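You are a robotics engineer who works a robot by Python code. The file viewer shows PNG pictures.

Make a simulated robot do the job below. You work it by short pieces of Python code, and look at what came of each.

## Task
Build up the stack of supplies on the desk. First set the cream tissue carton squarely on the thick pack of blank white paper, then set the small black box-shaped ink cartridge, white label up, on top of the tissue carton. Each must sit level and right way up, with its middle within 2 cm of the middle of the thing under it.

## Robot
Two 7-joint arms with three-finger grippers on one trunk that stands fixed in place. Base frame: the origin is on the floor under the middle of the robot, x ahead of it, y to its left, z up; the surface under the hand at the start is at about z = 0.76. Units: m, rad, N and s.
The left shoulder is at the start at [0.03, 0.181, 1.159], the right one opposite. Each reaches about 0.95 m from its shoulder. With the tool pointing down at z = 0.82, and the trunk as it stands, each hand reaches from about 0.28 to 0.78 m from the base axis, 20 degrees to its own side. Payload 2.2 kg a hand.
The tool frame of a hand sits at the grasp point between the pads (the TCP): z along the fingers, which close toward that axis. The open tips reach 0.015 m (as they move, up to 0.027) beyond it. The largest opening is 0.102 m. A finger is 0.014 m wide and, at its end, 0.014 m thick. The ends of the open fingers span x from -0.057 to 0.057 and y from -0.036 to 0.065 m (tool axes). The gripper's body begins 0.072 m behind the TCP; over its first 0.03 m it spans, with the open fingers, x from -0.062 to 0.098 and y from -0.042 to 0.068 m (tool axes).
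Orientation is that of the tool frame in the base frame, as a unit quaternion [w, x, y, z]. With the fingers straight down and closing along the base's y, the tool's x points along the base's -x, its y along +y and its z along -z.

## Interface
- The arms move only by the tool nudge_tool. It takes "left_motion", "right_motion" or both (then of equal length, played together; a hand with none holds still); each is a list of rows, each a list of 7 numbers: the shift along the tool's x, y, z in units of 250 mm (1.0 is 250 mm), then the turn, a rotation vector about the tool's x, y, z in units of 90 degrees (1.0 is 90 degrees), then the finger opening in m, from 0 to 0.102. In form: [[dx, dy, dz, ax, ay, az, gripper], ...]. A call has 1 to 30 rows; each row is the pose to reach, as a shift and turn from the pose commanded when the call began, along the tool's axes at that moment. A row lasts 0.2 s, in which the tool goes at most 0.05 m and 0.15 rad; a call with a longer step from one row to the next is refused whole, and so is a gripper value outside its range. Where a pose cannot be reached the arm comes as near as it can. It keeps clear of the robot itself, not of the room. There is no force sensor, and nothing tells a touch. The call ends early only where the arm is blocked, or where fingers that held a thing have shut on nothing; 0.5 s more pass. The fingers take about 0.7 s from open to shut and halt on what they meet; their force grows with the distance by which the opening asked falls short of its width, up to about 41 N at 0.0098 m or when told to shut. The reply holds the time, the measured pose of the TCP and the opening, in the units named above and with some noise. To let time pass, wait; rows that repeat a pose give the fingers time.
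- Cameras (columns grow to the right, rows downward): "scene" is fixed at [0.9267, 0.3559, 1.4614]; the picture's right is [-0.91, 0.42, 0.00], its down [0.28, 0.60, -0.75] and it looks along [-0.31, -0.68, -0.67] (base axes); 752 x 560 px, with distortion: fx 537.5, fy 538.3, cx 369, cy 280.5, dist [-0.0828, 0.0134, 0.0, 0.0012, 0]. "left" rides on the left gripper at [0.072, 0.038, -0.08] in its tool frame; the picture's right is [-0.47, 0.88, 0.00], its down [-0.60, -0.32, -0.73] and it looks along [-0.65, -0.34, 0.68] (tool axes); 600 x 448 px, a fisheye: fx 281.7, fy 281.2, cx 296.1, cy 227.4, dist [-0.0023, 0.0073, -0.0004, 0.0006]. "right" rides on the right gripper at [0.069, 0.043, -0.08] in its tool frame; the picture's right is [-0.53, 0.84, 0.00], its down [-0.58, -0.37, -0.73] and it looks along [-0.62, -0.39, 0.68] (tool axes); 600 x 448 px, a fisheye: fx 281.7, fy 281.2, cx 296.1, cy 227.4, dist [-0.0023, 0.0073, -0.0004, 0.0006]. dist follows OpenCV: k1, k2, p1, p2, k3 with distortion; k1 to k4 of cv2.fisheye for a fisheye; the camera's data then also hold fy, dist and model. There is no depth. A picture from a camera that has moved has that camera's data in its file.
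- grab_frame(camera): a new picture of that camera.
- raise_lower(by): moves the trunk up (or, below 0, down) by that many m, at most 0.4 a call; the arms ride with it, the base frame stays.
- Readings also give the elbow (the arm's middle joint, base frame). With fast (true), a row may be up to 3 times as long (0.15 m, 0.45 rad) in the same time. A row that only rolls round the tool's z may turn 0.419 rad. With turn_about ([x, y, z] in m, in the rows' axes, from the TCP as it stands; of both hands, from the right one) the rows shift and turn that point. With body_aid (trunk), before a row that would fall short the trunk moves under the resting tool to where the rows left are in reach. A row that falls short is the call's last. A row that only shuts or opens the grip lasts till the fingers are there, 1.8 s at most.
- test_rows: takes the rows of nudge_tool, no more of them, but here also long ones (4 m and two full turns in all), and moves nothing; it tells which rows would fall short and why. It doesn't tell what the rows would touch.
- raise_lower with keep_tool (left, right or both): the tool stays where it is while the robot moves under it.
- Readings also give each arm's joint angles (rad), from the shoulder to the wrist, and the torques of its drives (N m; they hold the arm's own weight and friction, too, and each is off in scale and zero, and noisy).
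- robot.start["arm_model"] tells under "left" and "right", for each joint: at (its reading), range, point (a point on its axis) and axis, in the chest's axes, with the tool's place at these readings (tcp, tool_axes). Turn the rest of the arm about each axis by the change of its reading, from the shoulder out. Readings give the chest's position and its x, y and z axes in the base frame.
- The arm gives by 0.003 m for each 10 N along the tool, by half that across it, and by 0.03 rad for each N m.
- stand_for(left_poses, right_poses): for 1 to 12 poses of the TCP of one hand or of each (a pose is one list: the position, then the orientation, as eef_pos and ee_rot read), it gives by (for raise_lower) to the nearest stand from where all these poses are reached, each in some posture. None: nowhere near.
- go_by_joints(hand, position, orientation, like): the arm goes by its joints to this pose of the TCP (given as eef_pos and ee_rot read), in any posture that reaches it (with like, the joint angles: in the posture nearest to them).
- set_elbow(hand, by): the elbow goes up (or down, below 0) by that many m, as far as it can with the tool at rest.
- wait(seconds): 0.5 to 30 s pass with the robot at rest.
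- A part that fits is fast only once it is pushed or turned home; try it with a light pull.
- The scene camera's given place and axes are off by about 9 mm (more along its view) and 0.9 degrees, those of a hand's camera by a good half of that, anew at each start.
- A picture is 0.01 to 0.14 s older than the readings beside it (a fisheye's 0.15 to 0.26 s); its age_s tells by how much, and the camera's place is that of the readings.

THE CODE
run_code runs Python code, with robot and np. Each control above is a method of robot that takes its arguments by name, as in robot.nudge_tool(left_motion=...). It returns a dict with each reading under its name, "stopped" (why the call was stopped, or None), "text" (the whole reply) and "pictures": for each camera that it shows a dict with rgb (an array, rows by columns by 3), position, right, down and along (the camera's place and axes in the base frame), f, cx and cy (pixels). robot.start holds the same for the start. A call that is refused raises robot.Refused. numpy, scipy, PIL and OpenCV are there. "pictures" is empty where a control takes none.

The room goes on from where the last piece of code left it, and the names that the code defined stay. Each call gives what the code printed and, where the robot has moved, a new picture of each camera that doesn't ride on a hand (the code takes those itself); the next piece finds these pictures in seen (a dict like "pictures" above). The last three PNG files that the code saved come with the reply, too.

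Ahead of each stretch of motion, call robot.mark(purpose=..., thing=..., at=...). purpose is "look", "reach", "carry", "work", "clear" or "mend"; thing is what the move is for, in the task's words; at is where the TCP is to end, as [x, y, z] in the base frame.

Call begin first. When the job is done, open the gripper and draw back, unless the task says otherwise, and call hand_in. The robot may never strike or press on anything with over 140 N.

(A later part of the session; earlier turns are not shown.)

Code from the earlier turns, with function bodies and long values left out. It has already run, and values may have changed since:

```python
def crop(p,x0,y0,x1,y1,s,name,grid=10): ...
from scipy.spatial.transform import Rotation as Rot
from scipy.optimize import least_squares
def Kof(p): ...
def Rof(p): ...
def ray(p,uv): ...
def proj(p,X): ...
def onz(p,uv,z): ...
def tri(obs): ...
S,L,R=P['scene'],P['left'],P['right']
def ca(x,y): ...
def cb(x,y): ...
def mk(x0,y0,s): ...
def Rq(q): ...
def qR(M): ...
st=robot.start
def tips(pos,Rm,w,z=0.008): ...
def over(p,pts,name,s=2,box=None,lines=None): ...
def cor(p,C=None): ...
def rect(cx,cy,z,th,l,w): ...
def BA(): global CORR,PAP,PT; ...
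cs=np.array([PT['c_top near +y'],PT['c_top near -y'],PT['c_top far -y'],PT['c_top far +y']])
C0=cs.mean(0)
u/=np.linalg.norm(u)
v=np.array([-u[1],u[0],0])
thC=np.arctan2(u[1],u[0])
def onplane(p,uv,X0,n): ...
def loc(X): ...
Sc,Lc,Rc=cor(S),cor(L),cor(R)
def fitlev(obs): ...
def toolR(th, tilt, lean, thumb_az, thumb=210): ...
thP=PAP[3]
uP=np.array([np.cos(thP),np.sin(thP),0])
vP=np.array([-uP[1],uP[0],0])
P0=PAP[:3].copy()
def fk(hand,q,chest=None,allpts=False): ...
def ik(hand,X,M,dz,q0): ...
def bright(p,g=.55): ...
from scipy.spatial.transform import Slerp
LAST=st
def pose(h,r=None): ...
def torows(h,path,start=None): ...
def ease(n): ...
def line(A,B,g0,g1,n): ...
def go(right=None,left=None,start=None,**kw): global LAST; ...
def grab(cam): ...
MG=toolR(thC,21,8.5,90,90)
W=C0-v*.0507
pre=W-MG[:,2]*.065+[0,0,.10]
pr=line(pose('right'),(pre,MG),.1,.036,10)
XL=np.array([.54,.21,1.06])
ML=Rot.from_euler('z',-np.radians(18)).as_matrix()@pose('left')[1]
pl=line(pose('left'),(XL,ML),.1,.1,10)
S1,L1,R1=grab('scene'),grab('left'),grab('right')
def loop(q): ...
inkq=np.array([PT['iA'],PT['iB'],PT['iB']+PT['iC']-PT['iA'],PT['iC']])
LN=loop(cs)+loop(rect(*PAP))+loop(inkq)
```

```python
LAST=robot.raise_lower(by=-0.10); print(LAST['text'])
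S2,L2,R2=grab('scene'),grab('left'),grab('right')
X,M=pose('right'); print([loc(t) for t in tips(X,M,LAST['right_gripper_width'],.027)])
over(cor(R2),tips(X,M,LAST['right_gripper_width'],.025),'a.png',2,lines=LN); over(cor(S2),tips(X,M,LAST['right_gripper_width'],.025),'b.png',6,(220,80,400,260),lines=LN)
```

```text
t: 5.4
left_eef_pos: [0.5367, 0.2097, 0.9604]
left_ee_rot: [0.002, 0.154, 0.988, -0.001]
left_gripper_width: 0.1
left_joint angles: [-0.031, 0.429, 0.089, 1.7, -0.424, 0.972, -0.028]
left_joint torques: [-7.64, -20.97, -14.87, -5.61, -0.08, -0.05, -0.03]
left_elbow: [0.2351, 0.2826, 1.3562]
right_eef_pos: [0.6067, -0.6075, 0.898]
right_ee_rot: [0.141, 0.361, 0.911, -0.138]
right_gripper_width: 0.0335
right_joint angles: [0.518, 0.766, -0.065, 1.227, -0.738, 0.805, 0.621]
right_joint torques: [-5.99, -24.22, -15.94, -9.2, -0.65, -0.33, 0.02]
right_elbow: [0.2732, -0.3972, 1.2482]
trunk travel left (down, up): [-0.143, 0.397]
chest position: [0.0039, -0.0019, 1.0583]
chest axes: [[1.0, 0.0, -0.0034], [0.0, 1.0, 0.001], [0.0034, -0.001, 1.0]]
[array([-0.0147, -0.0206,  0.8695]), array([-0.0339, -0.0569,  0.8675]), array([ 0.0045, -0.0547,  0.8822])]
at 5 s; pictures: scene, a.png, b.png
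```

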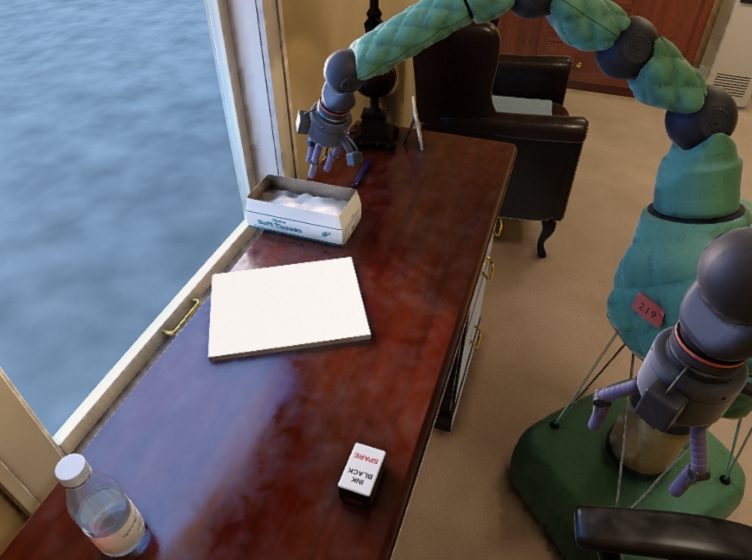

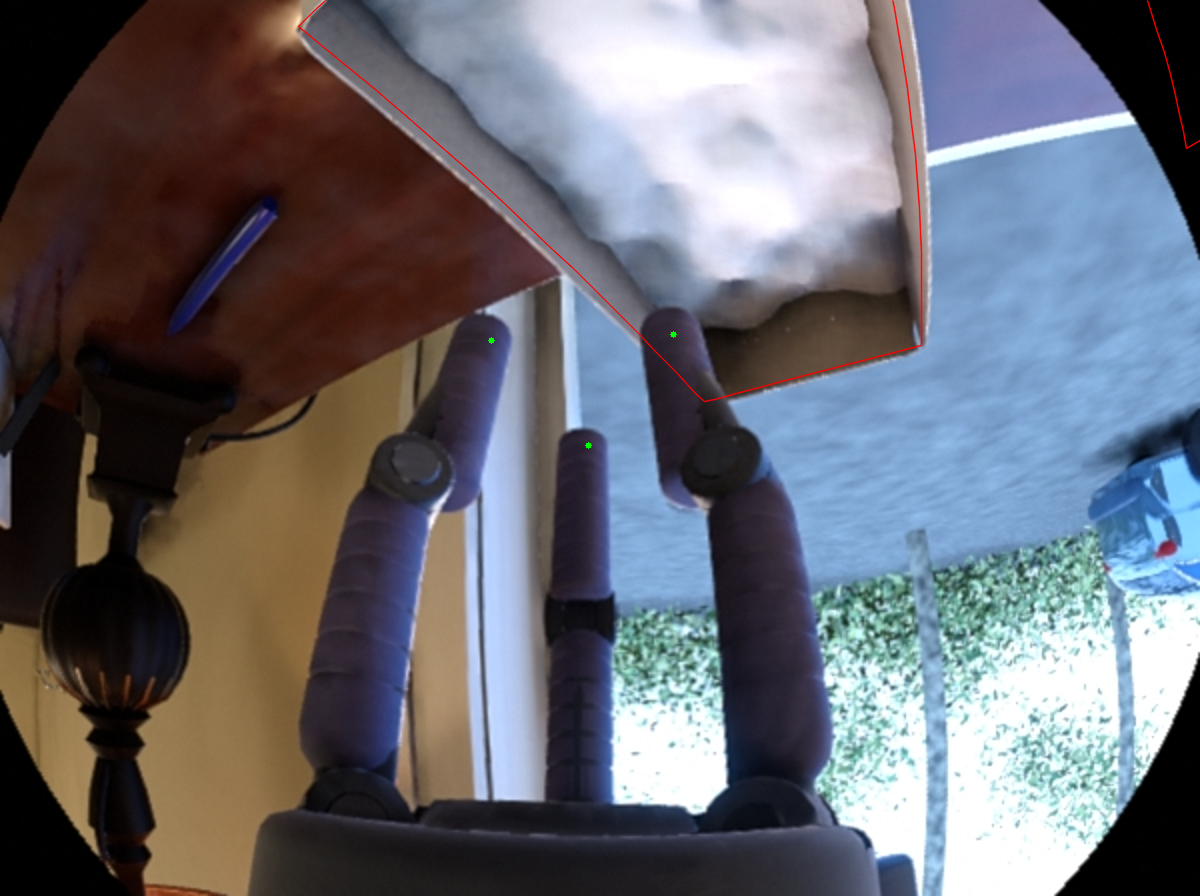

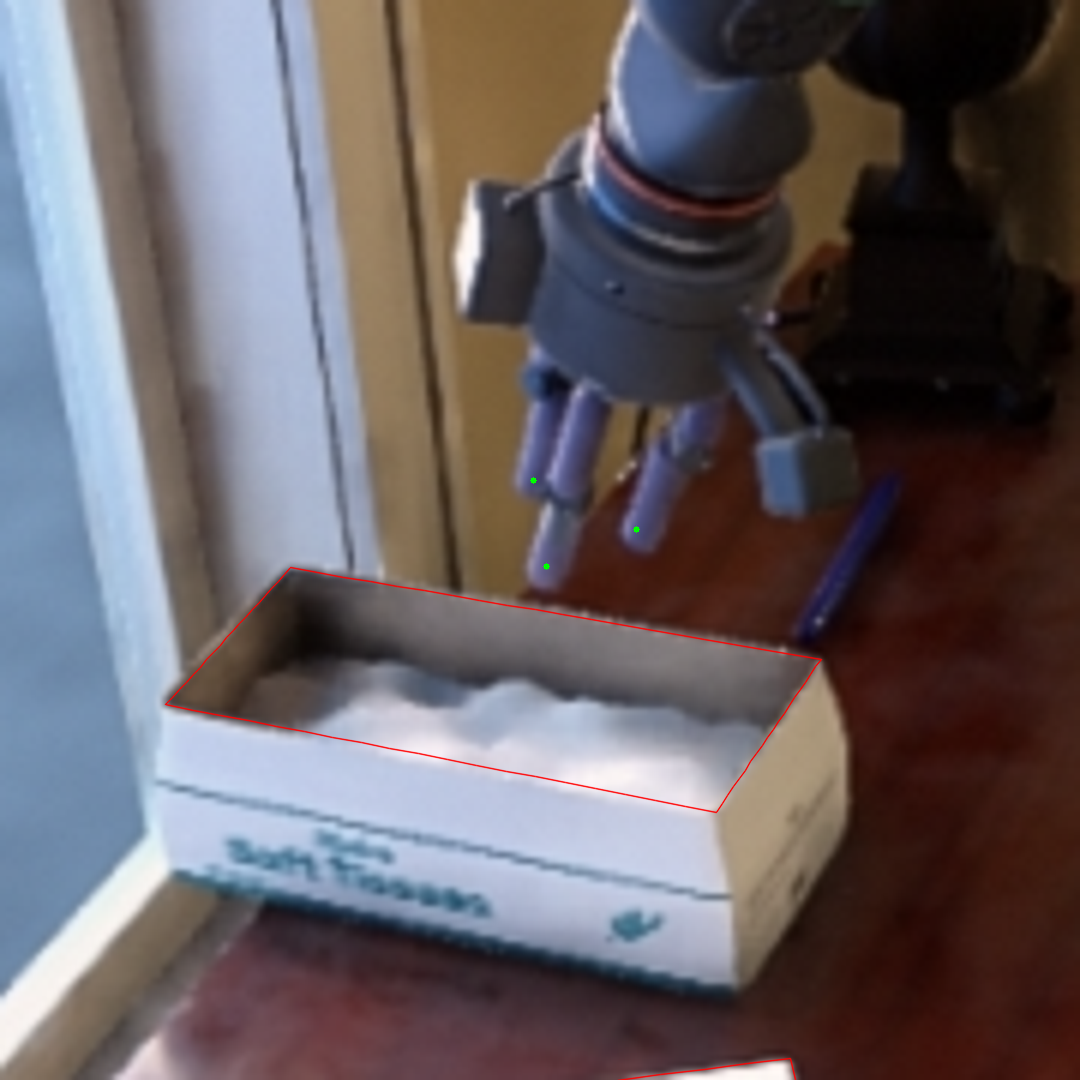

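```python
print([loc(onz(cor(R2),(x/2-.5,y/2-.5),.8325)) for x,y in [(300,36),(400,123),(475,190),(560,272),(635,338),(925,100),(930,250)]])
G=C0-v*.0552-u*.004; G[2]=.832
G1=G-MG[:,2]*.018
robot.mark(purpose='reach',thing='cream tissue carton',at=[float(x) for x in G])
go(line(pose('right'),(G1,MG),.034,.034,4)); print(G1)
S3,R3=grab('scene'),grab('right')
X,M=pose('right')
over(cor(R3),tips(X,M,LAST['right_gripper_width'],.025),'a.png',2,lines=LN); over(cor(S3),tips(X,M,LAST['right_gripper_width'],.025),'b.png',6,(220,80,400,260),lines=LN)
```

```text
[array([-0.105 , -0.0521,  0.8325]), array([-0.0744, -0.0529,  0.8325]), array([-0.0473, -0.0532,  0.8325]), array([-0.0069, -0.0542,  0.8325]), array([ 0.0395, -0.0523,  0.8325]), array([-0.0231,  0.0552,  0.8325]), array([0.0396, 0.0542, 0.8325])]
t: 6.7
left_eef_pos: [0.5366, 0.2099, 0.9599]
left_ee_rot: [0.002, 0.154, 0.988, -0.001]
left_gripper_width: 0.1
left_joint angles: [-0.031, 0.429, 0.089, 1.702, -0.424, 0.97, -0.028]
left_joint torques: [-8.75, -22.43, -14.54, -5.74, -0.05, -0.04, -0.09]
left_elbow: [0.2356, 0.2832, 1.3563]
right_eef_pos: [0.6053, -0.6266, 0.8461]
right_ee_rot: [0.14, 0.361, 0.912, -0.138]
right_gripper_width: 0.0335
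right_joint angles: [0.565, 0.848, -0.045, 1.168, -0.749, 0.747, 0.611]
right_joint torques: [-6.0, -25.17, -16.01, -8.63, -0.66, -0.32, 0.08]
right_elbow: [0.2857, -0.4111, 1.2156]
right joints allow a turn about the tool's z of: [2.443, -3.491]
trunk travel left (down, up): [-0.143, 0.397]
chest position: [0.004, -0.0021, 1.0582]
chest axes: [[1.0, 0.0, -0.0035], [0.0, 1.0, 0.0012], [0.0035, -0.0012, 1.0]]
[ 0.6079 -0.6262  0.8486]
at 7 s; pictures: scene, a.png, b.png
```

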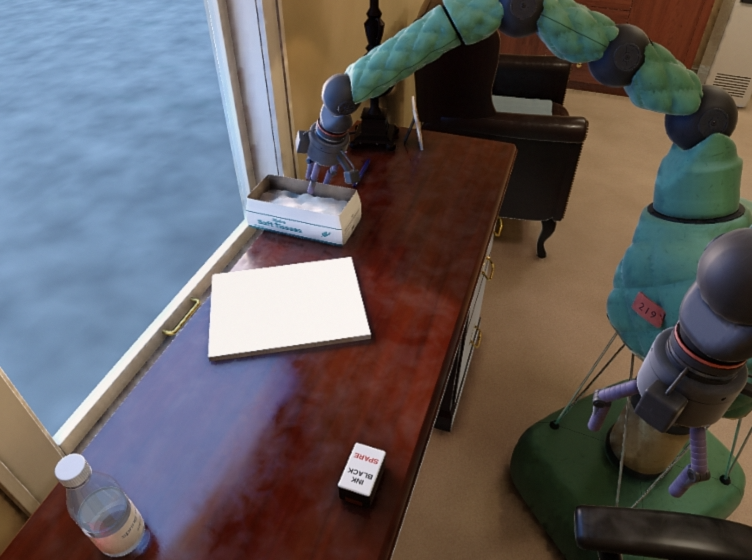

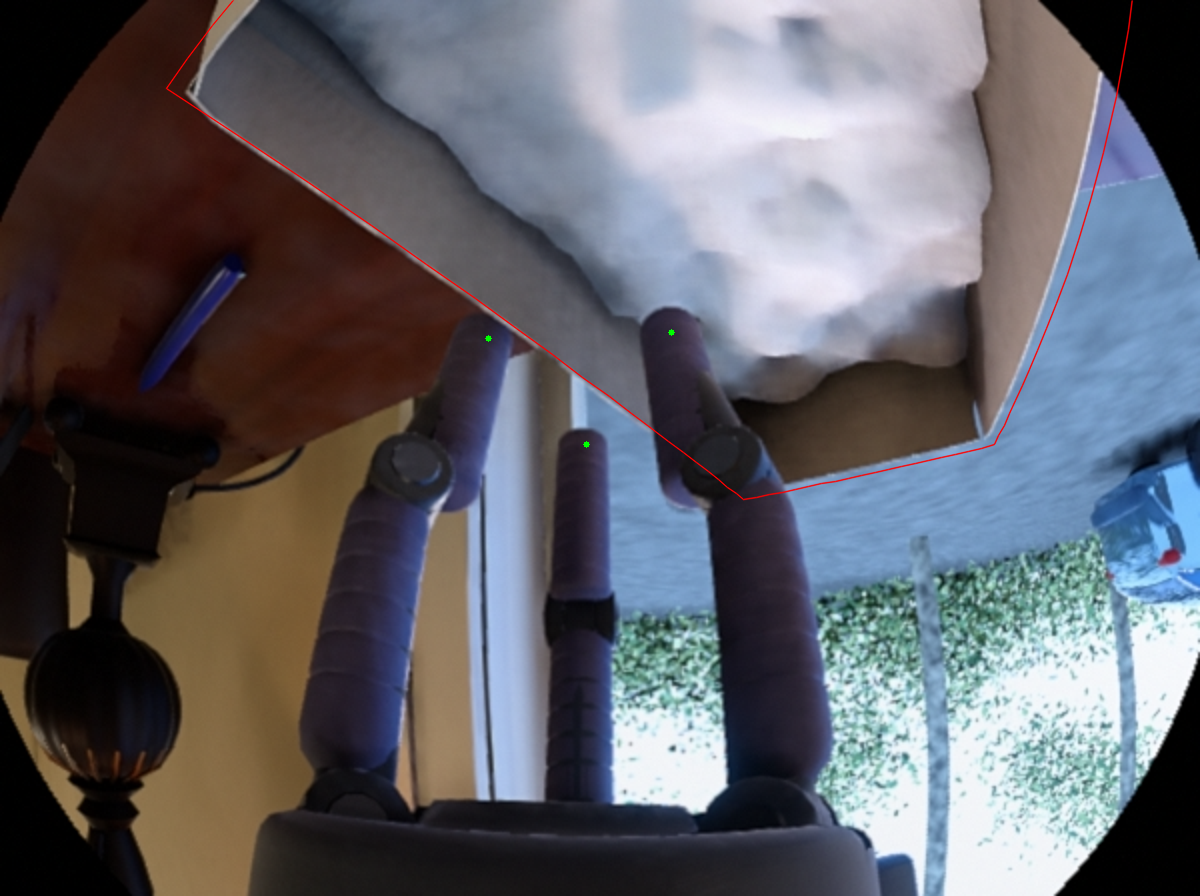

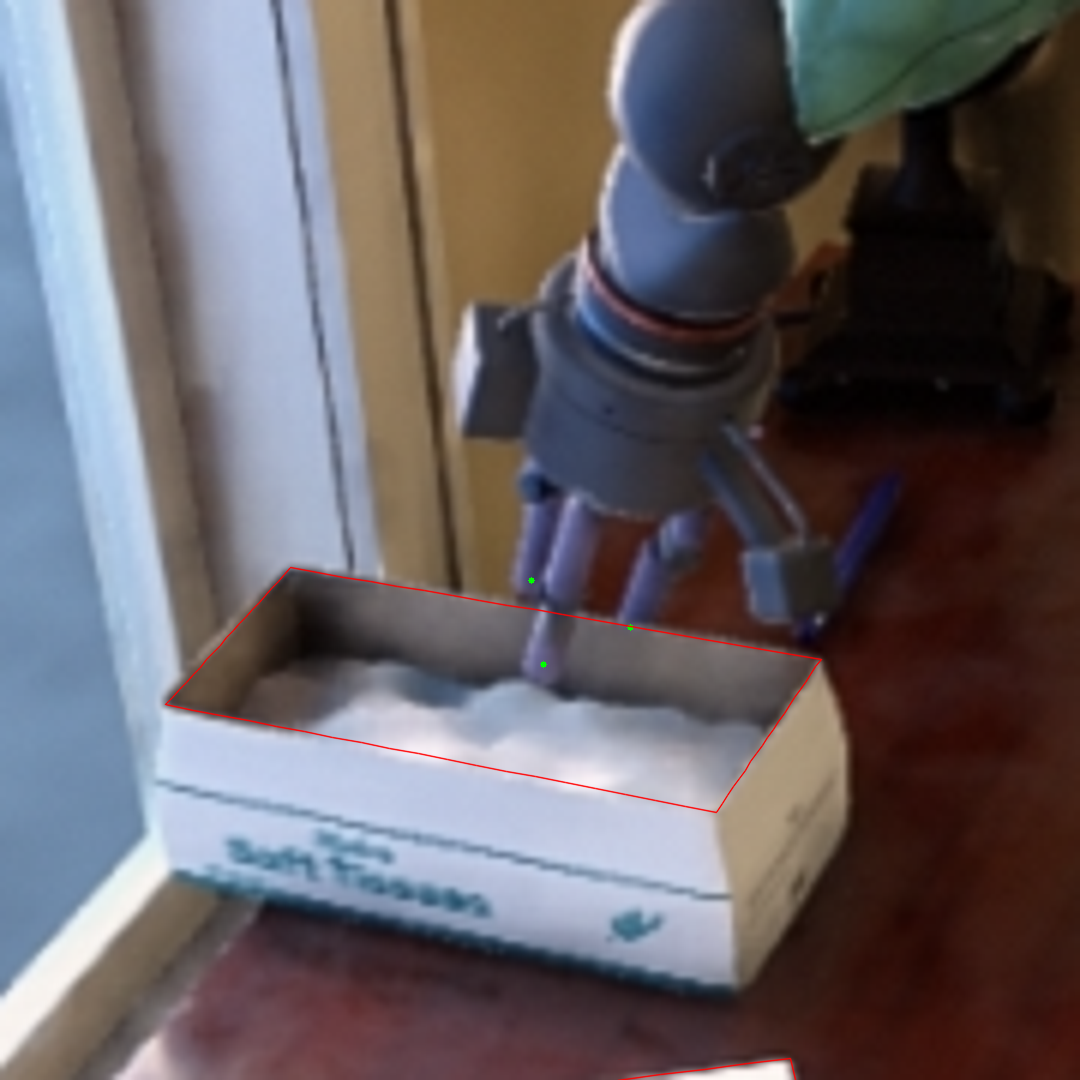

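```python
h2=mk(0,0,2)
def shifted(p,d):
    q=dict(p); q['position']=p['position']+d; return q
R3c=cor(R3)
obs=[(h2(186,93),cs[1]),(h2(985,438),cs[3])]
s=least_squares(lambda d:np.concatenate([proj(shifted(R3c,d),X)[0]-uv for uv,X in obs]),np.zeros(3)); print(s.x,s.fun,s.x@u,s.x@v)
print([loc(onz(shifted(R3c,s.x),h2(x,y),.8325)) for x,y in [(300,181),(400,249),(500,319),(600,391),(1083,170),(1040,310)]])
print(loc(pose('right')[0]),loc(pose('right')[0]+s.x),loc(G1))
for i in range(3): print(robot.grab_frame(camera='right')['text'])
```

```text
[-0.0002  0.0034  0.0038] [ 0.0173 -0.0826 -0.1495  0.2165] -0.0025208009323215946 0.0022870117321776456
[array([-0.0864, -0.0523,  0.8325]), array([-0.0667, -0.0521,  0.8325]), array([-0.0418, -0.0519,  0.8325]), array([-0.0055, -0.0515,  0.8325]), array([-0.0336,  0.0536,  0.8325]), array([0.0129, 0.0531, 0.8325])]
[-0.012  -0.0549  0.8461] [-0.0145 -0.0526  0.8499] [-0.0105 -0.0527  0.8486]
taken
taken
taken
at 7 s; pictures: none, as the robot has not moved
```

```python
go([(G1+(G-G1)*.6,MG,.03),(G,MG,.022),(G,MG,.012),(G,MG,0.0)],start=(G1,MG))
S4,R4=grab('scene'),grab('right')
X,M=pose('right')
over(cor(R4),None,'a.png',2,lines=LN); over(cor(S4),None,'b.png',6,(220,80,400,260),lines=LN)
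```

```text
t: 9.1
left_eef_pos: [0.5359, 0.2117, 0.9614]
left_ee_rot: [0.002, 0.154, 0.988, -0.001]
left_gripper_width: 0.1
left_joint angles: [-0.031, 0.431, 0.089, 1.7, -0.424, 0.97, -0.028]
left_joint torques: [-8.7, -22.0, -14.7, -5.67, -0.05, -0.01, -0.06]
left_elbow: [0.2356, 0.2832, 1.3563]
right_eef_pos: [0.6089, -0.634, 0.8325]
right_ee_rot: [0.142, 0.362, 0.913, -0.127]
right_gripper_width: 0.0084
right_joint angles: [0.585, 0.892, -0.051, 1.121, -0.703, 0.735, 0.564]
right_joint torques: [-5.35, -23.6, -14.06, -8.26, -0.92, -0.28, -0.16]
right_elbow: [0.2904, -0.4168, 1.1999]
right joints allow a turn about the tool's z of: [2.443, -3.491]
trunk travel left (down, up): [-0.143, 0.397]
chest position: [0.0035, -0.0016, 1.0582]
chest axes: [[1.0, -0.0001, -0.003], [0.0001, 1.0, 0.0008], [0.003, -0.0008, 1.0]]
at 9 s; pictures: scene, a.png, b.png
```

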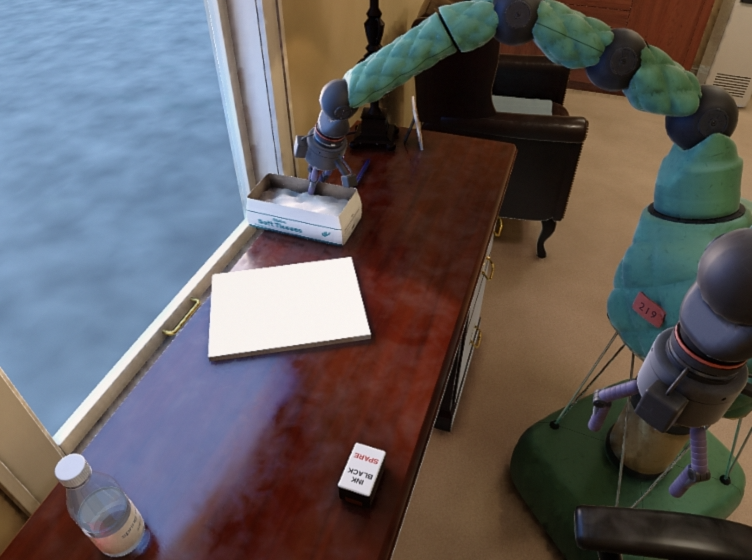

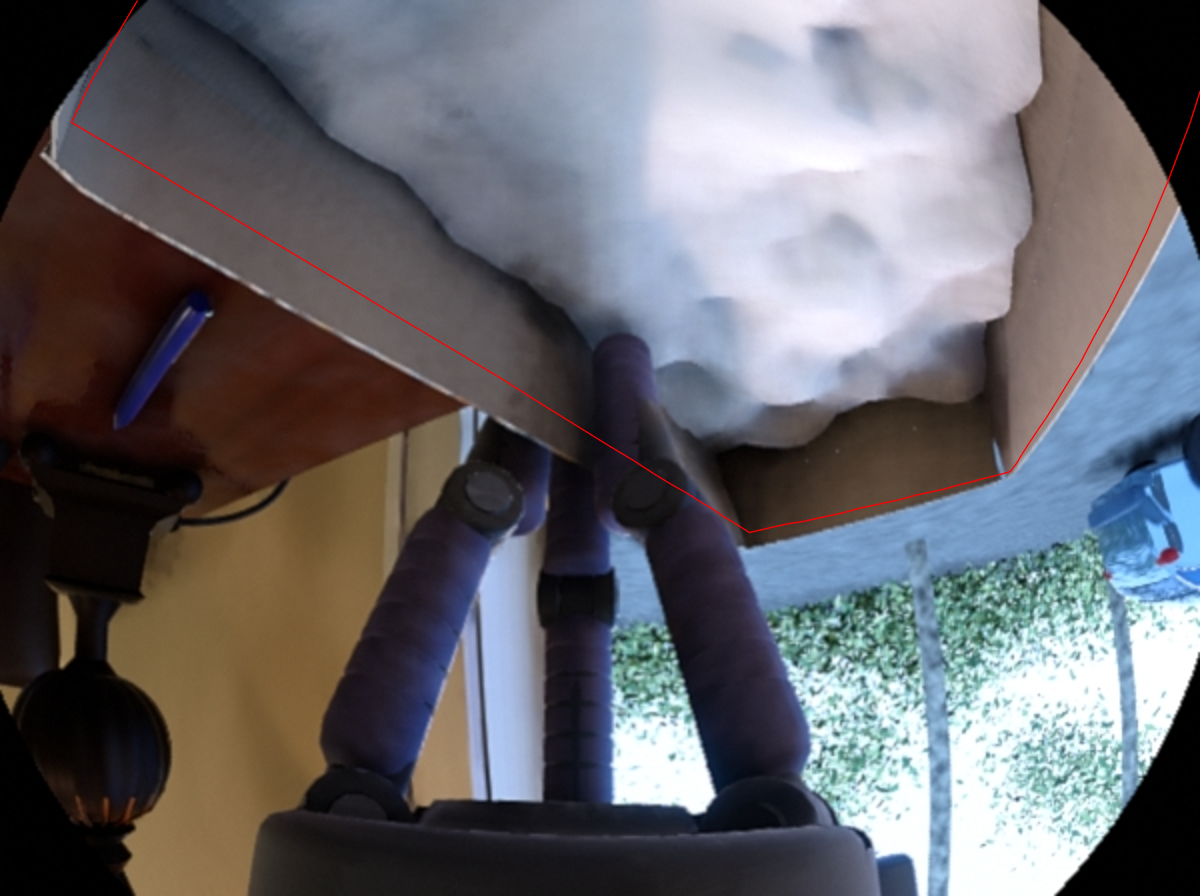

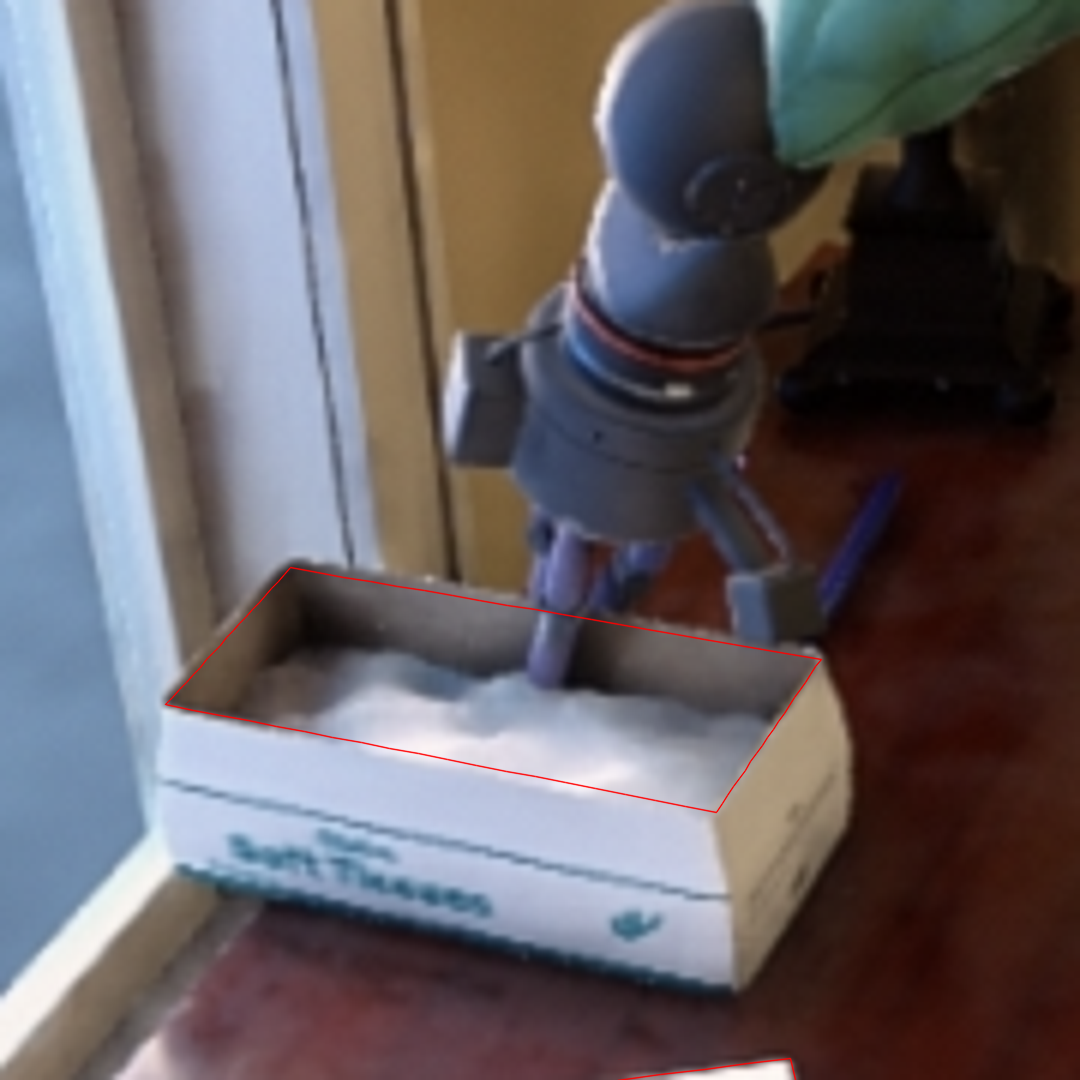

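```python
PL=P0-vP*.0552-uP*.004; PL[2]=.845
robot.mark(purpose='carry',thing='cream tissue carton',at=[float(x) for x in PL])
path=[]
for s,dz,ln in [(0,.006,6.5),(.003,.018,5),(.02,.034,4.5),(.06,.047,4.5),(.12,.054,4.5)]:
    X=G+(PL-G)*s; X[2]=G[2]+dz; path.append((X,toolR(thC+(thP-thC)*s,21,ln,90,90),0.0))
go(path,start=(G,MG)); CMD=path[-1][:2]; print(CMD[0],qR(CMD[1]))
S5,R5=grab('scene'),grab('right')
over(cor(R5),None,'a.png',2); crop(S5,220,110,390,260,8,'b.png')
```

```text
t: 10.8
left_eef_pos: [0.5362, 0.2114, 0.9614]
left_ee_rot: [0.002, 0.154, 0.988, -0.001]
left_gripper_width: 0.1
left_joint angles: [-0.031, 0.429, 0.091, 1.702, -0.424, 0.97, -0.028]
left_joint torques: [-8.13, -22.17, -14.46, -5.9, 0.09, 0.04, -0.07]
left_elbow: [0.2356, 0.2832, 1.3563]
right_eef_pos: [0.6267, -0.6059, 0.8845]
right_ee_rot: [0.155, 0.34, 0.922, -0.099]
right_gripper_width: 0.0074
right_joint angles: [0.534, 0.819, -0.066, 1.148, -0.604, 0.773, 0.469]
right_joint torques: [-7.12, -26.3, -17.59, -9.95, -0.38, -0.64, -0.05]
right_elbow: [0.2813, -0.4012, 1.2324]
right joints allow a turn about the tool's z of: [2.443, -3.491]
trunk travel left (down, up): [-0.143, 0.397]
chest position: [0.0041, -0.0021, 1.0582]
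chest axes: [[1.0, -0.0001, -0.0036], [0.0001, 1.0, 0.0012], [0.0036, -0.0012, 1.0]]
[ 0.6285 -0.6055  0.886 ] [0.15685226010148395, 0.33914813286635187, 0.9221332868830736, -0.10023030328470037]
at 11 s; pictures: scene, a.png, b.png
```

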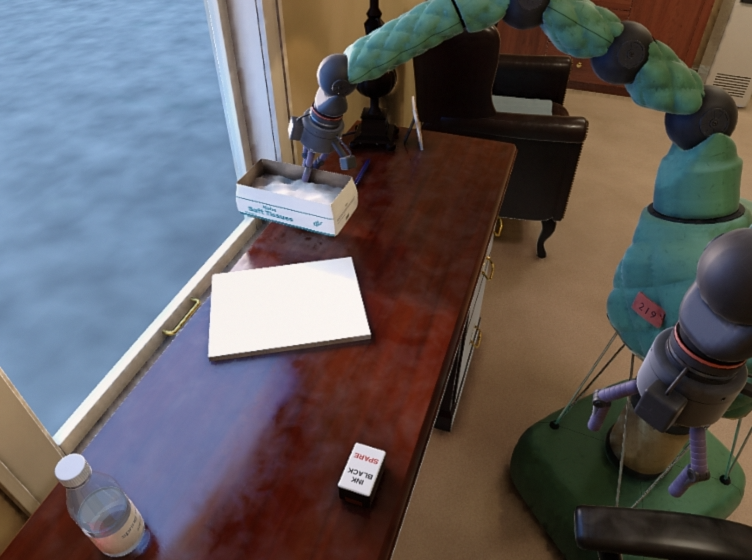

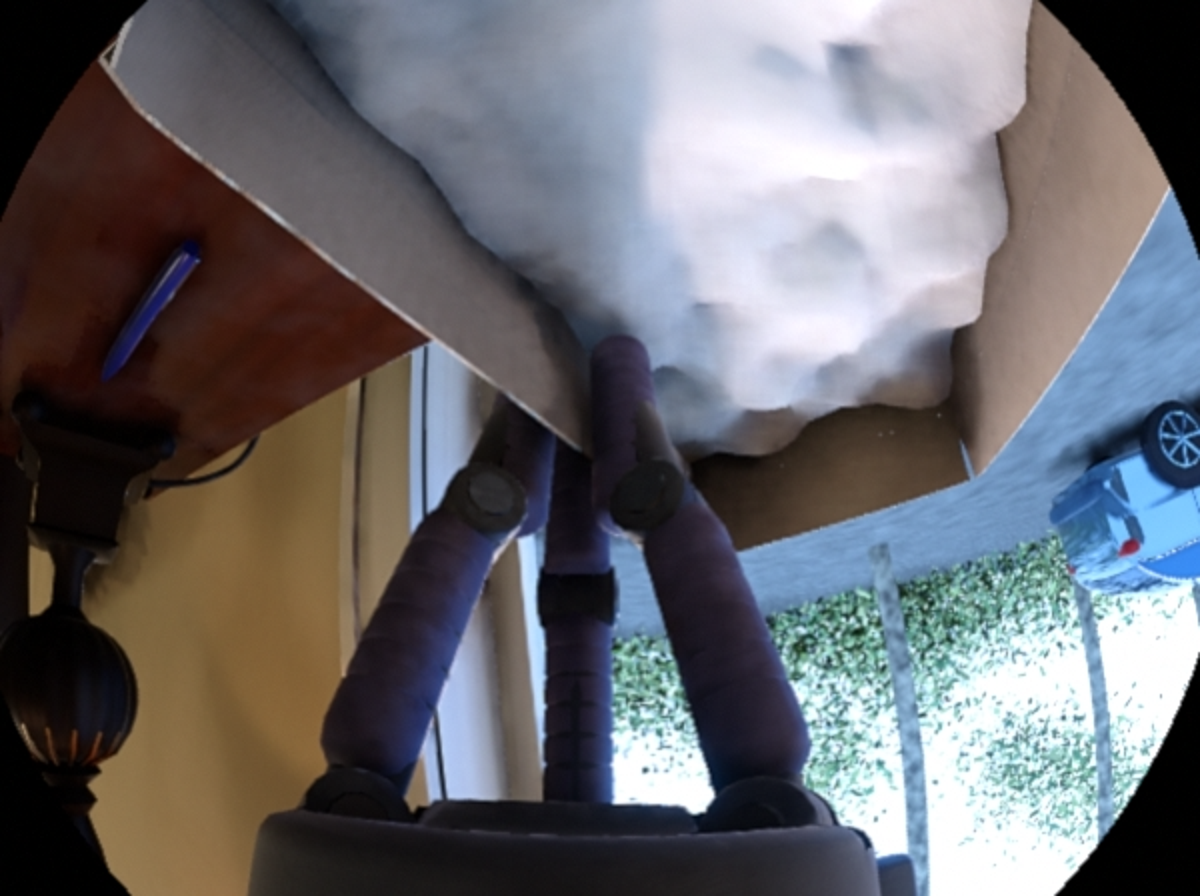

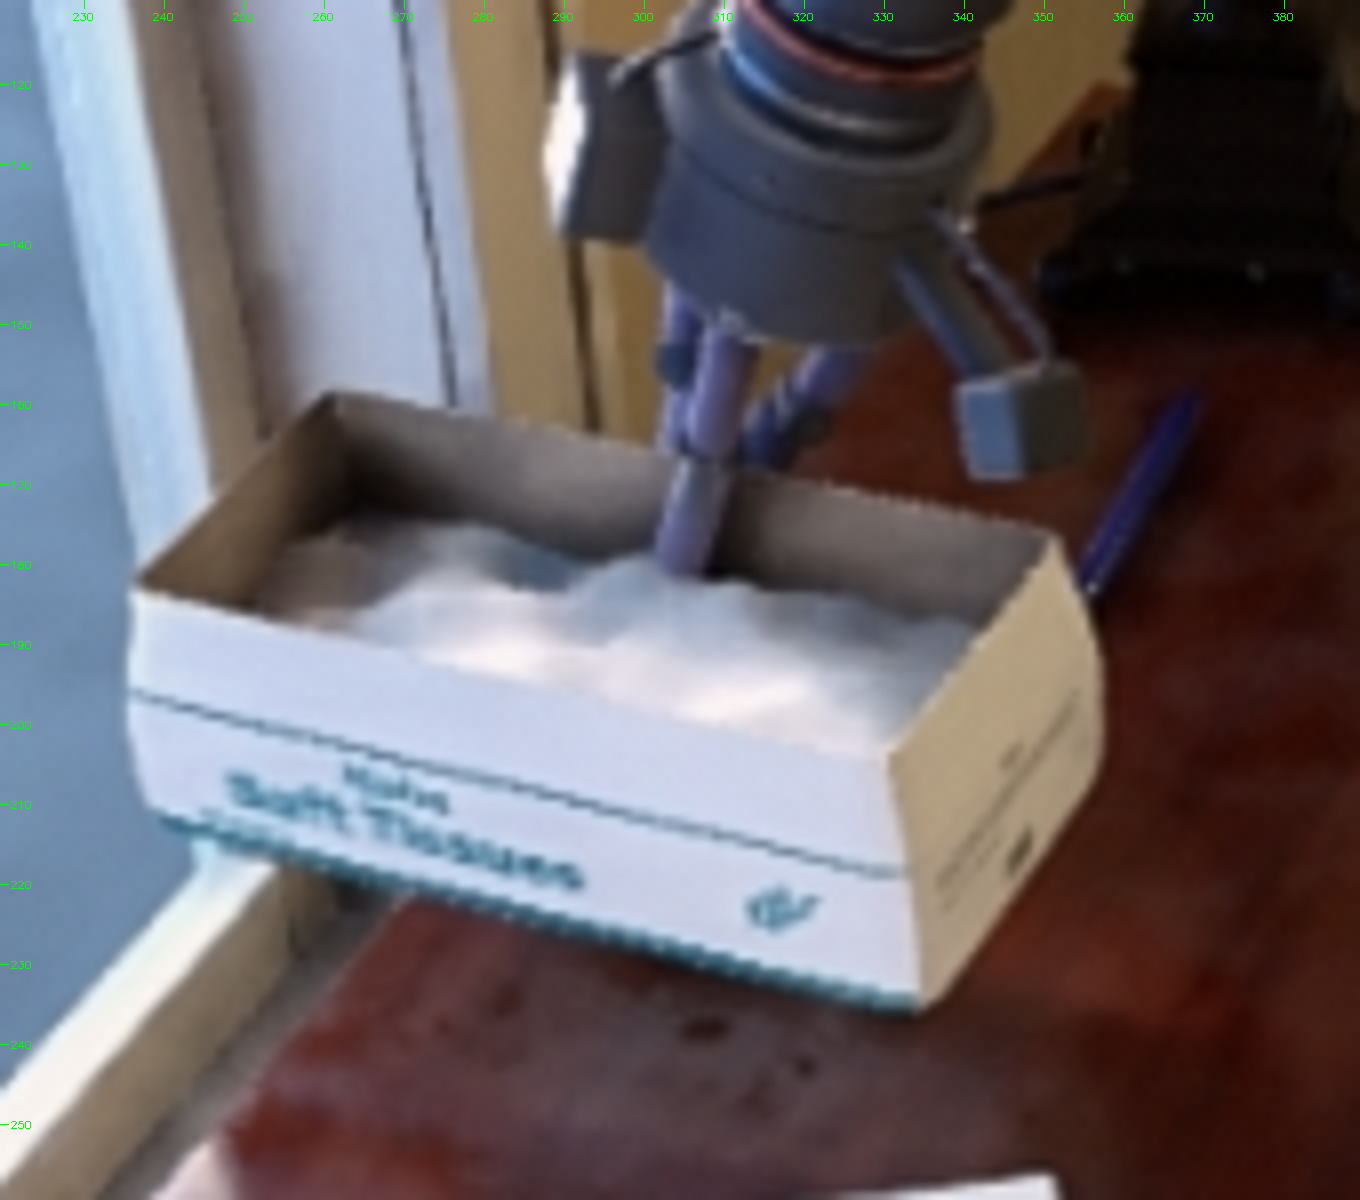

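```python
CM=np.vstack([[loc(x) for x in cs],rect(0,0,.8015,0,.2251,.1106),rect(0,0,.7581,0,.2263,.1102)])-[0,0,C0[2]]
def fitbox(obs,x0,model=None):
    model=CM if model is None else model
    def f(x):
        Wp=Rot.from_euler('ZYX',x[3:6]).apply(model)+x[:3]
        return np.concatenate([(proj(shifted(p,x[6:]) if p['cam']=='right' else p,Wp[i])[0]-uv)/(1.5 if p['cam']=='right' else .5) for p,uv,i in obs]+[x[6:]/.002])
    s=least_squares(f,np.r_[x0,0,0,0]); print(s.x[:3],np.degrees(s.x[3:6]),s.x[6:],np.round(s.fun,1)); return s.x[:3],Rot.from_euler('ZYX',s.x[3:6]).as_matrix()
a=mk(220,110,8); p=cor(S5); r=cor(R5)
Cx,Cm=fitbox([(p,a(888,757),0),(p,a(1055,532),1),(p,a(333,390),2),(p,a(136,585),3),(p,a(908,875),4),(p,a(128,692),7),(p,a(922,1012),8),(p,a(160,825),11),(r,h2(99,60),1),(r,h2(978,478),3)],[.66,-.56,.88,thC,0,0])
Mt=Rot.from_euler('z',thP).as_matrix(); Xt=np.array([P0[0],P0[1],P0[2]+.0743])
D=Mt@Cm.T; MP=D@CMD[1]; XP=Xt+D@(CMD[0]-Cx); print(XP,MP[:,2]@uP,MP[:,2]@vP, Cm.T@(CMD[0]-Cx))
print(ik('right',XP,MP,-.1,np.array(LAST['right_joint angles'])))
```

```text
[ 0.6737 -0.5699  0.8867] [-47.624   -0.2137  -2.8046] [-0.0004  0.0012 -0.0025] [-0.5 -0.5  0.2  0.2 -0.7 -0.4  0.2  0.2  0.3 -0.  -0.   0.1  0.6 -0.
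 -0.4 -0.1  0.  -0.2 -0.6 -0.1 -0.2  0.6 -1.2]
[ 0.7585 -0.4094  0.8417] 0.36082786378366966 0.012825759603732848 [-0.0042 -0.0572 -0.0034]
(array([ 0.3   ,  1.0772, -0.0766,  0.9514, -0.416 ,  0.7465,  0.0263]), np.float64(1.586856449340296e-07))
at 11 s; pictures: none, as the robot has not moved
```

```python
robot.mark(purpose='carry',thing='cream tissue carton',at=[float(x) for x in XP])
path=line(CMD,(XP+[0,0,.014],MP),0,0,10)
path=[(np.array([X[0],X[1],CMD[0][2]+(XP[2]+.014-CMD[0][2])*s**4]),M,g) for (X,M,g),s in zip(path,ease(10))]
t=robot.test_rows(right_motion=torows('right',path,CMD))['text']; print(t)
if t.startswith('every'):
    go(path,start=CMD); CMD=path[-1][:2]; print(CMD[0],qR(CMD[1]))
    S6,R6,L6=grab('scene'),grab('right'),grab('left')
    over(cor(R6),None,'a.png',2); crop(S6,195,220,385,370,7,'b.png'); crop(L6,140,240,290,360,8,'c.png')
```

```text
every row is in reach
t: 13.5
left_eef_pos: [0.536, 0.2122, 0.9614]
left_ee_rot: [0.002, 0.154, 0.988, -0.001]
left_gripper_width: 0.1
left_joint angles: [-0.031, 0.428, 0.091, 1.702, -0.424, 0.97, -0.028]
left_joint torques: [-8.29, -21.77, -14.33, -5.58, 0.0, 0.1, -0.11]
left_elbow: [0.2339, 0.2824, 1.3595]
right_eef_pos: [0.7581, -0.4098, 0.8548]
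right_ee_rot: [0.184, 0.074, 0.98, -0.025]
right_gripper_width: 0.0055
right_joint angles: [0.293, 1.021, -0.054, 0.972, -0.41, 0.75, 0.031]
right_joint torques: [-8.58, -25.9, -15.69, -8.86, -0.24, -0.69, -0.13]
right_elbow: [0.3511, -0.3319, 1.1871]
right joints allow a turn about the tool's z of: [2.967, -2.967]
trunk travel left (down, up): [-0.143, 0.397]
chest position: [0.0049, -0.0009, 1.0572]
chest axes: [[1.0, 0.0, -0.0038], [0.0, 1.0, 0.0005], [0.0038, -0.0005, 1.0]]
[ 0.7585 -0.4094  0.8557] [0.18145200872566997, 0.07188752602364176, 0.9803592717668415, -0.02833814377138782]
at 13 s; pictures: scene, a.png, b.png, c.png
```

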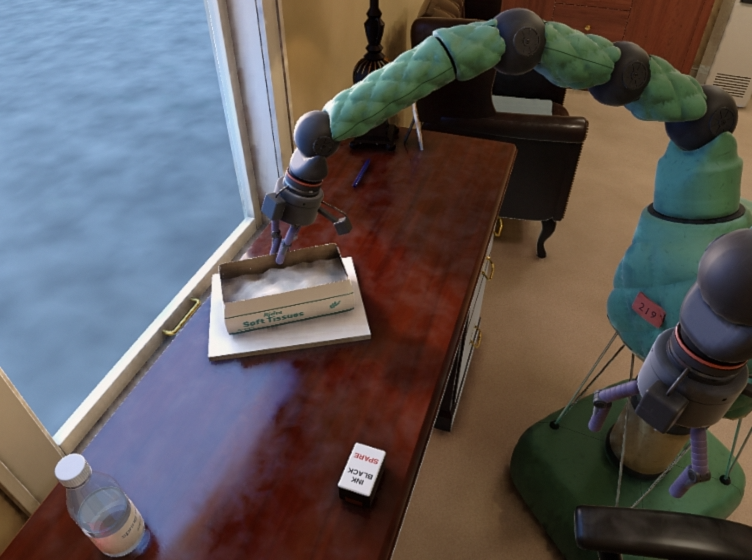

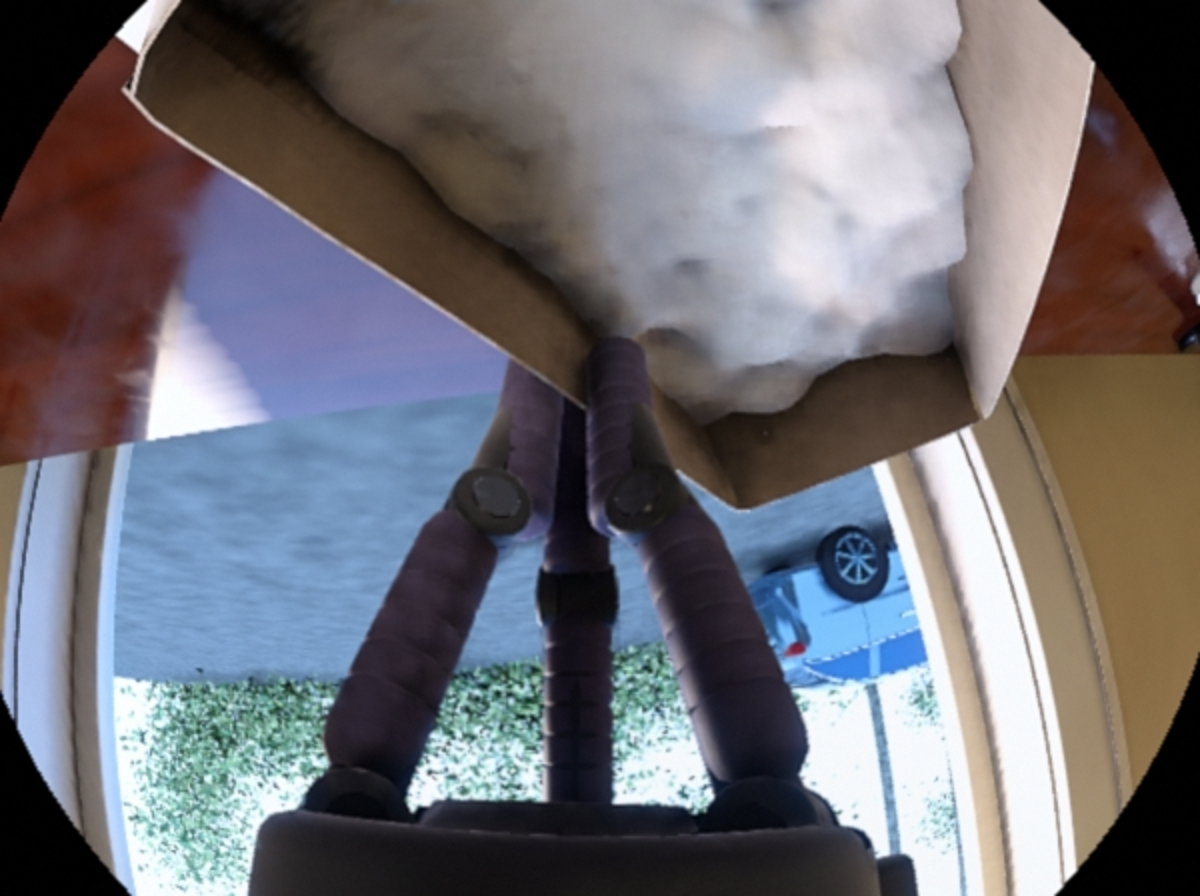

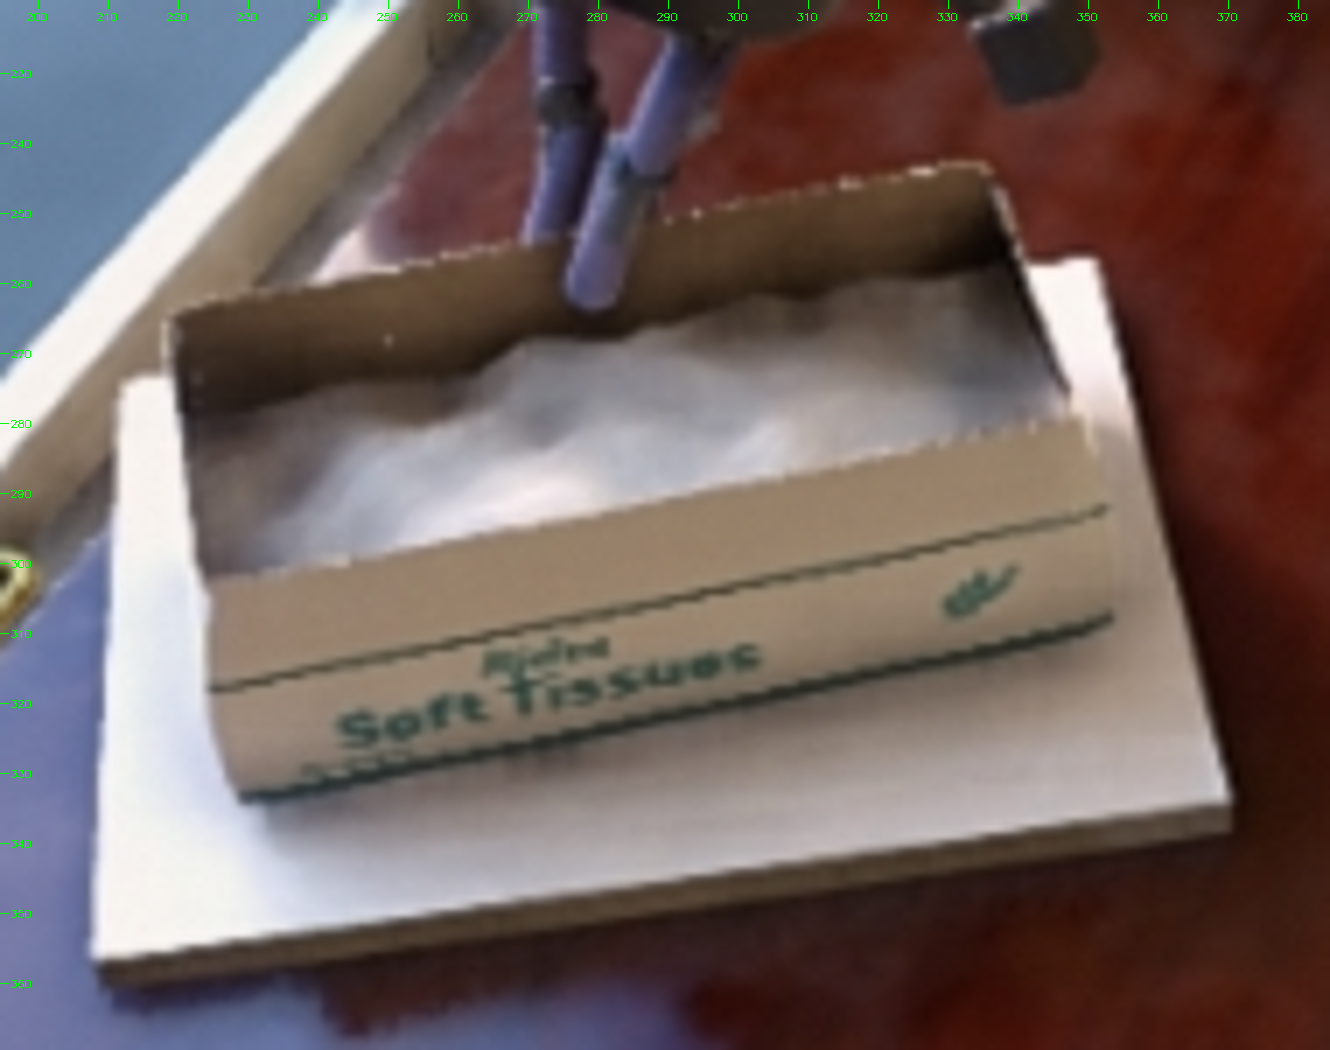

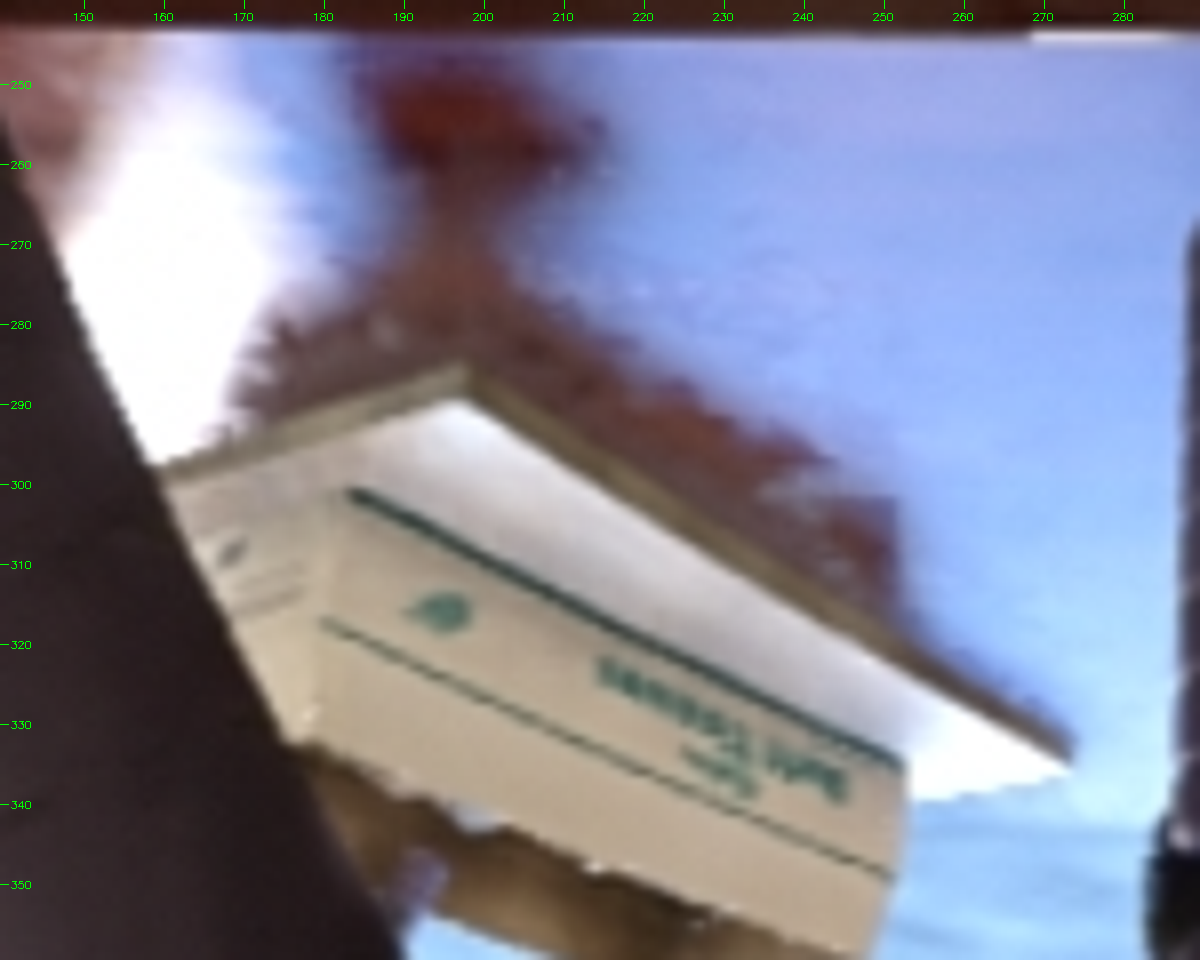

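```python
a=mk(195,220,7); c=mk(140,240,8); p=cor(S6); r=cor(R6); l=cor(L6)
print(proj(l,rect(*PAP)),c(460,397),c(1075,768)); print(proj(p,rect(*PAP)),a(1232,800),a(1098,256),a(119,381),a(91,962))
Cx,Cm=fitbox([(p,a(1082,413),0),(p,a(985,160),1),(p,a(166,315),2),(p,a(208,585),3),(p,a(1110,508),4),(p,a(207,690),7),(p,a(1113,626),8),(p,a(240,806),11),(r,h2(123,90),1),(r,h2(740,511),2),(r,h2(985,420),3),(l,c(320,620),4),(l,c(893,880),7),(l,c(345,482),8),(l,c(906,760),11)],[.777,-.355,.85,thP,0,0])
print(Xt,np.degrees(thP),(Cx-Xt)@uP,(Cx-Xt)@vP); print((CM[8:]@Cm.T+Cx))
```

```text
[[196.2392 290.0819]
 [140.6625 307.4747]
 [215.5442 346.1736]
 [273.9261 336.703 ]] (197.0, 289.125) (273.875, 335.5)
[[370.3875 334.1278]
 [351.1105 255.8148]
 [211.8957 273.3826]
 [207.3223 357.0585]] (370.5, 333.7857142857143) (351.3571428571429, 256.07142857142856) (211.5, 273.92857142857144) (207.5, 356.92857142857144)
[ 0.7744 -0.3544  0.8456] [-9.6597 -0.0328 -1.9009] [-0.0008  0.0011 -0.0008] [-1.2  0.  -0.2  0.3  0.8 -0.1  0.8 -1.1 -0.7  0.9  0.3  0.4  0.2  0.6
 -0.3  0.7 -0.1  0.1  0.7  0.4 -0.3 -1.  -0.9  1.1  0.5  0.4 -0.2  0.3
 -0.9  0.3 -0.4  0.6 -0.4]
[ 0.7774 -0.3553  0.8451] -15.106032563881447 -0.003158093765603393 8.574461825476283e-05
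[[ 0.6717 -0.2835  0.7694]
 [ 0.6532 -0.3921  0.7731]
 [ 0.8763 -0.4301  0.7732]
 [ 0.8948 -0.3215  0.7696]]
at 13 s; pictures: none, as the robot has not moved
```

```python
Dz=Rot.from_euler('z',np.radians(-5.4)).as_matrix()
X1=np.array([Xt[0],Xt[1],Cx[2]])+Dz@(CMD[0]-Cx)+vP*.0005; M1=Dz@CMD[1]
path=line(CMD,(X1,M1),0,0,3); X2=X1-[0,0,.004]-vP*.002
path=[(path[0][0],path[0][1],0),(path[1][0]-[0,0,.0005],path[1][1],0),((X1+X2)/2,M1,0),(X2,M1,0)]
robot.mark(purpose='carry',thing='cream tissue carton',at=[float(x) for x in X2])
go(path+[(X2,M1,.03)],start=CMD); CMD=(X2,M1); print(CMD[0],qR(CMD[1]))
S7,R7,L7=grab('scene'),grab('right'),grab('left')
over(cor(R7),None,'a.png',2); crop(S7,195,220,385,370,7,'b.png'); crop(L7,140,260,290,380,8,'c.png')
```

```text
t: 15.0
left_eef_pos: [0.5361, 0.2121, 0.9613]
left_ee_rot: [0.002, 0.154, 0.988, -0.001]
left_gripper_width: 0.1
left_joint angles: [-0.031, 0.428, 0.091, 1.702, -0.424, 0.97, -0.028]
left_joint torques: [-8.29, -22.25, -14.47, -5.51, 0.01, 0.1, -0.03]
left_elbow: [0.2339, 0.2824, 1.3595]
right_eef_pos: [0.755, -0.4104, 0.8506]
right_ee_rot: [0.178, 0.118, 0.976, -0.036]
right_gripper_width: 0.0275
right_joint angles: [0.284, 1.018, -0.042, 0.977, -0.473, 0.754, 0.169]
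right_joint torques: [-8.9, -26.7, -17.34, -9.21, -0.35, -0.46, 0.0]
right_elbow: [0.3521, -0.3287, 1.1857]
right joints allow a turn about the tool's z of: [2.793, -3.142]
trunk travel left (down, up): [-0.143, 0.397]
chest position: [0.0049, -0.0008, 1.0572]
chest axes: [[1.0, 0.0, -0.0038], [0.0, 1.0, 0.0005], [0.0038, -0.0005, 1.0]]
[ 0.756  -0.41    0.8517] [0.17991566493481306, 0.11798896759430677, 0.9758845841917173, -0.036854244993657324]
at 15 s; pictures: scene, a.png, b.png, c.png
```

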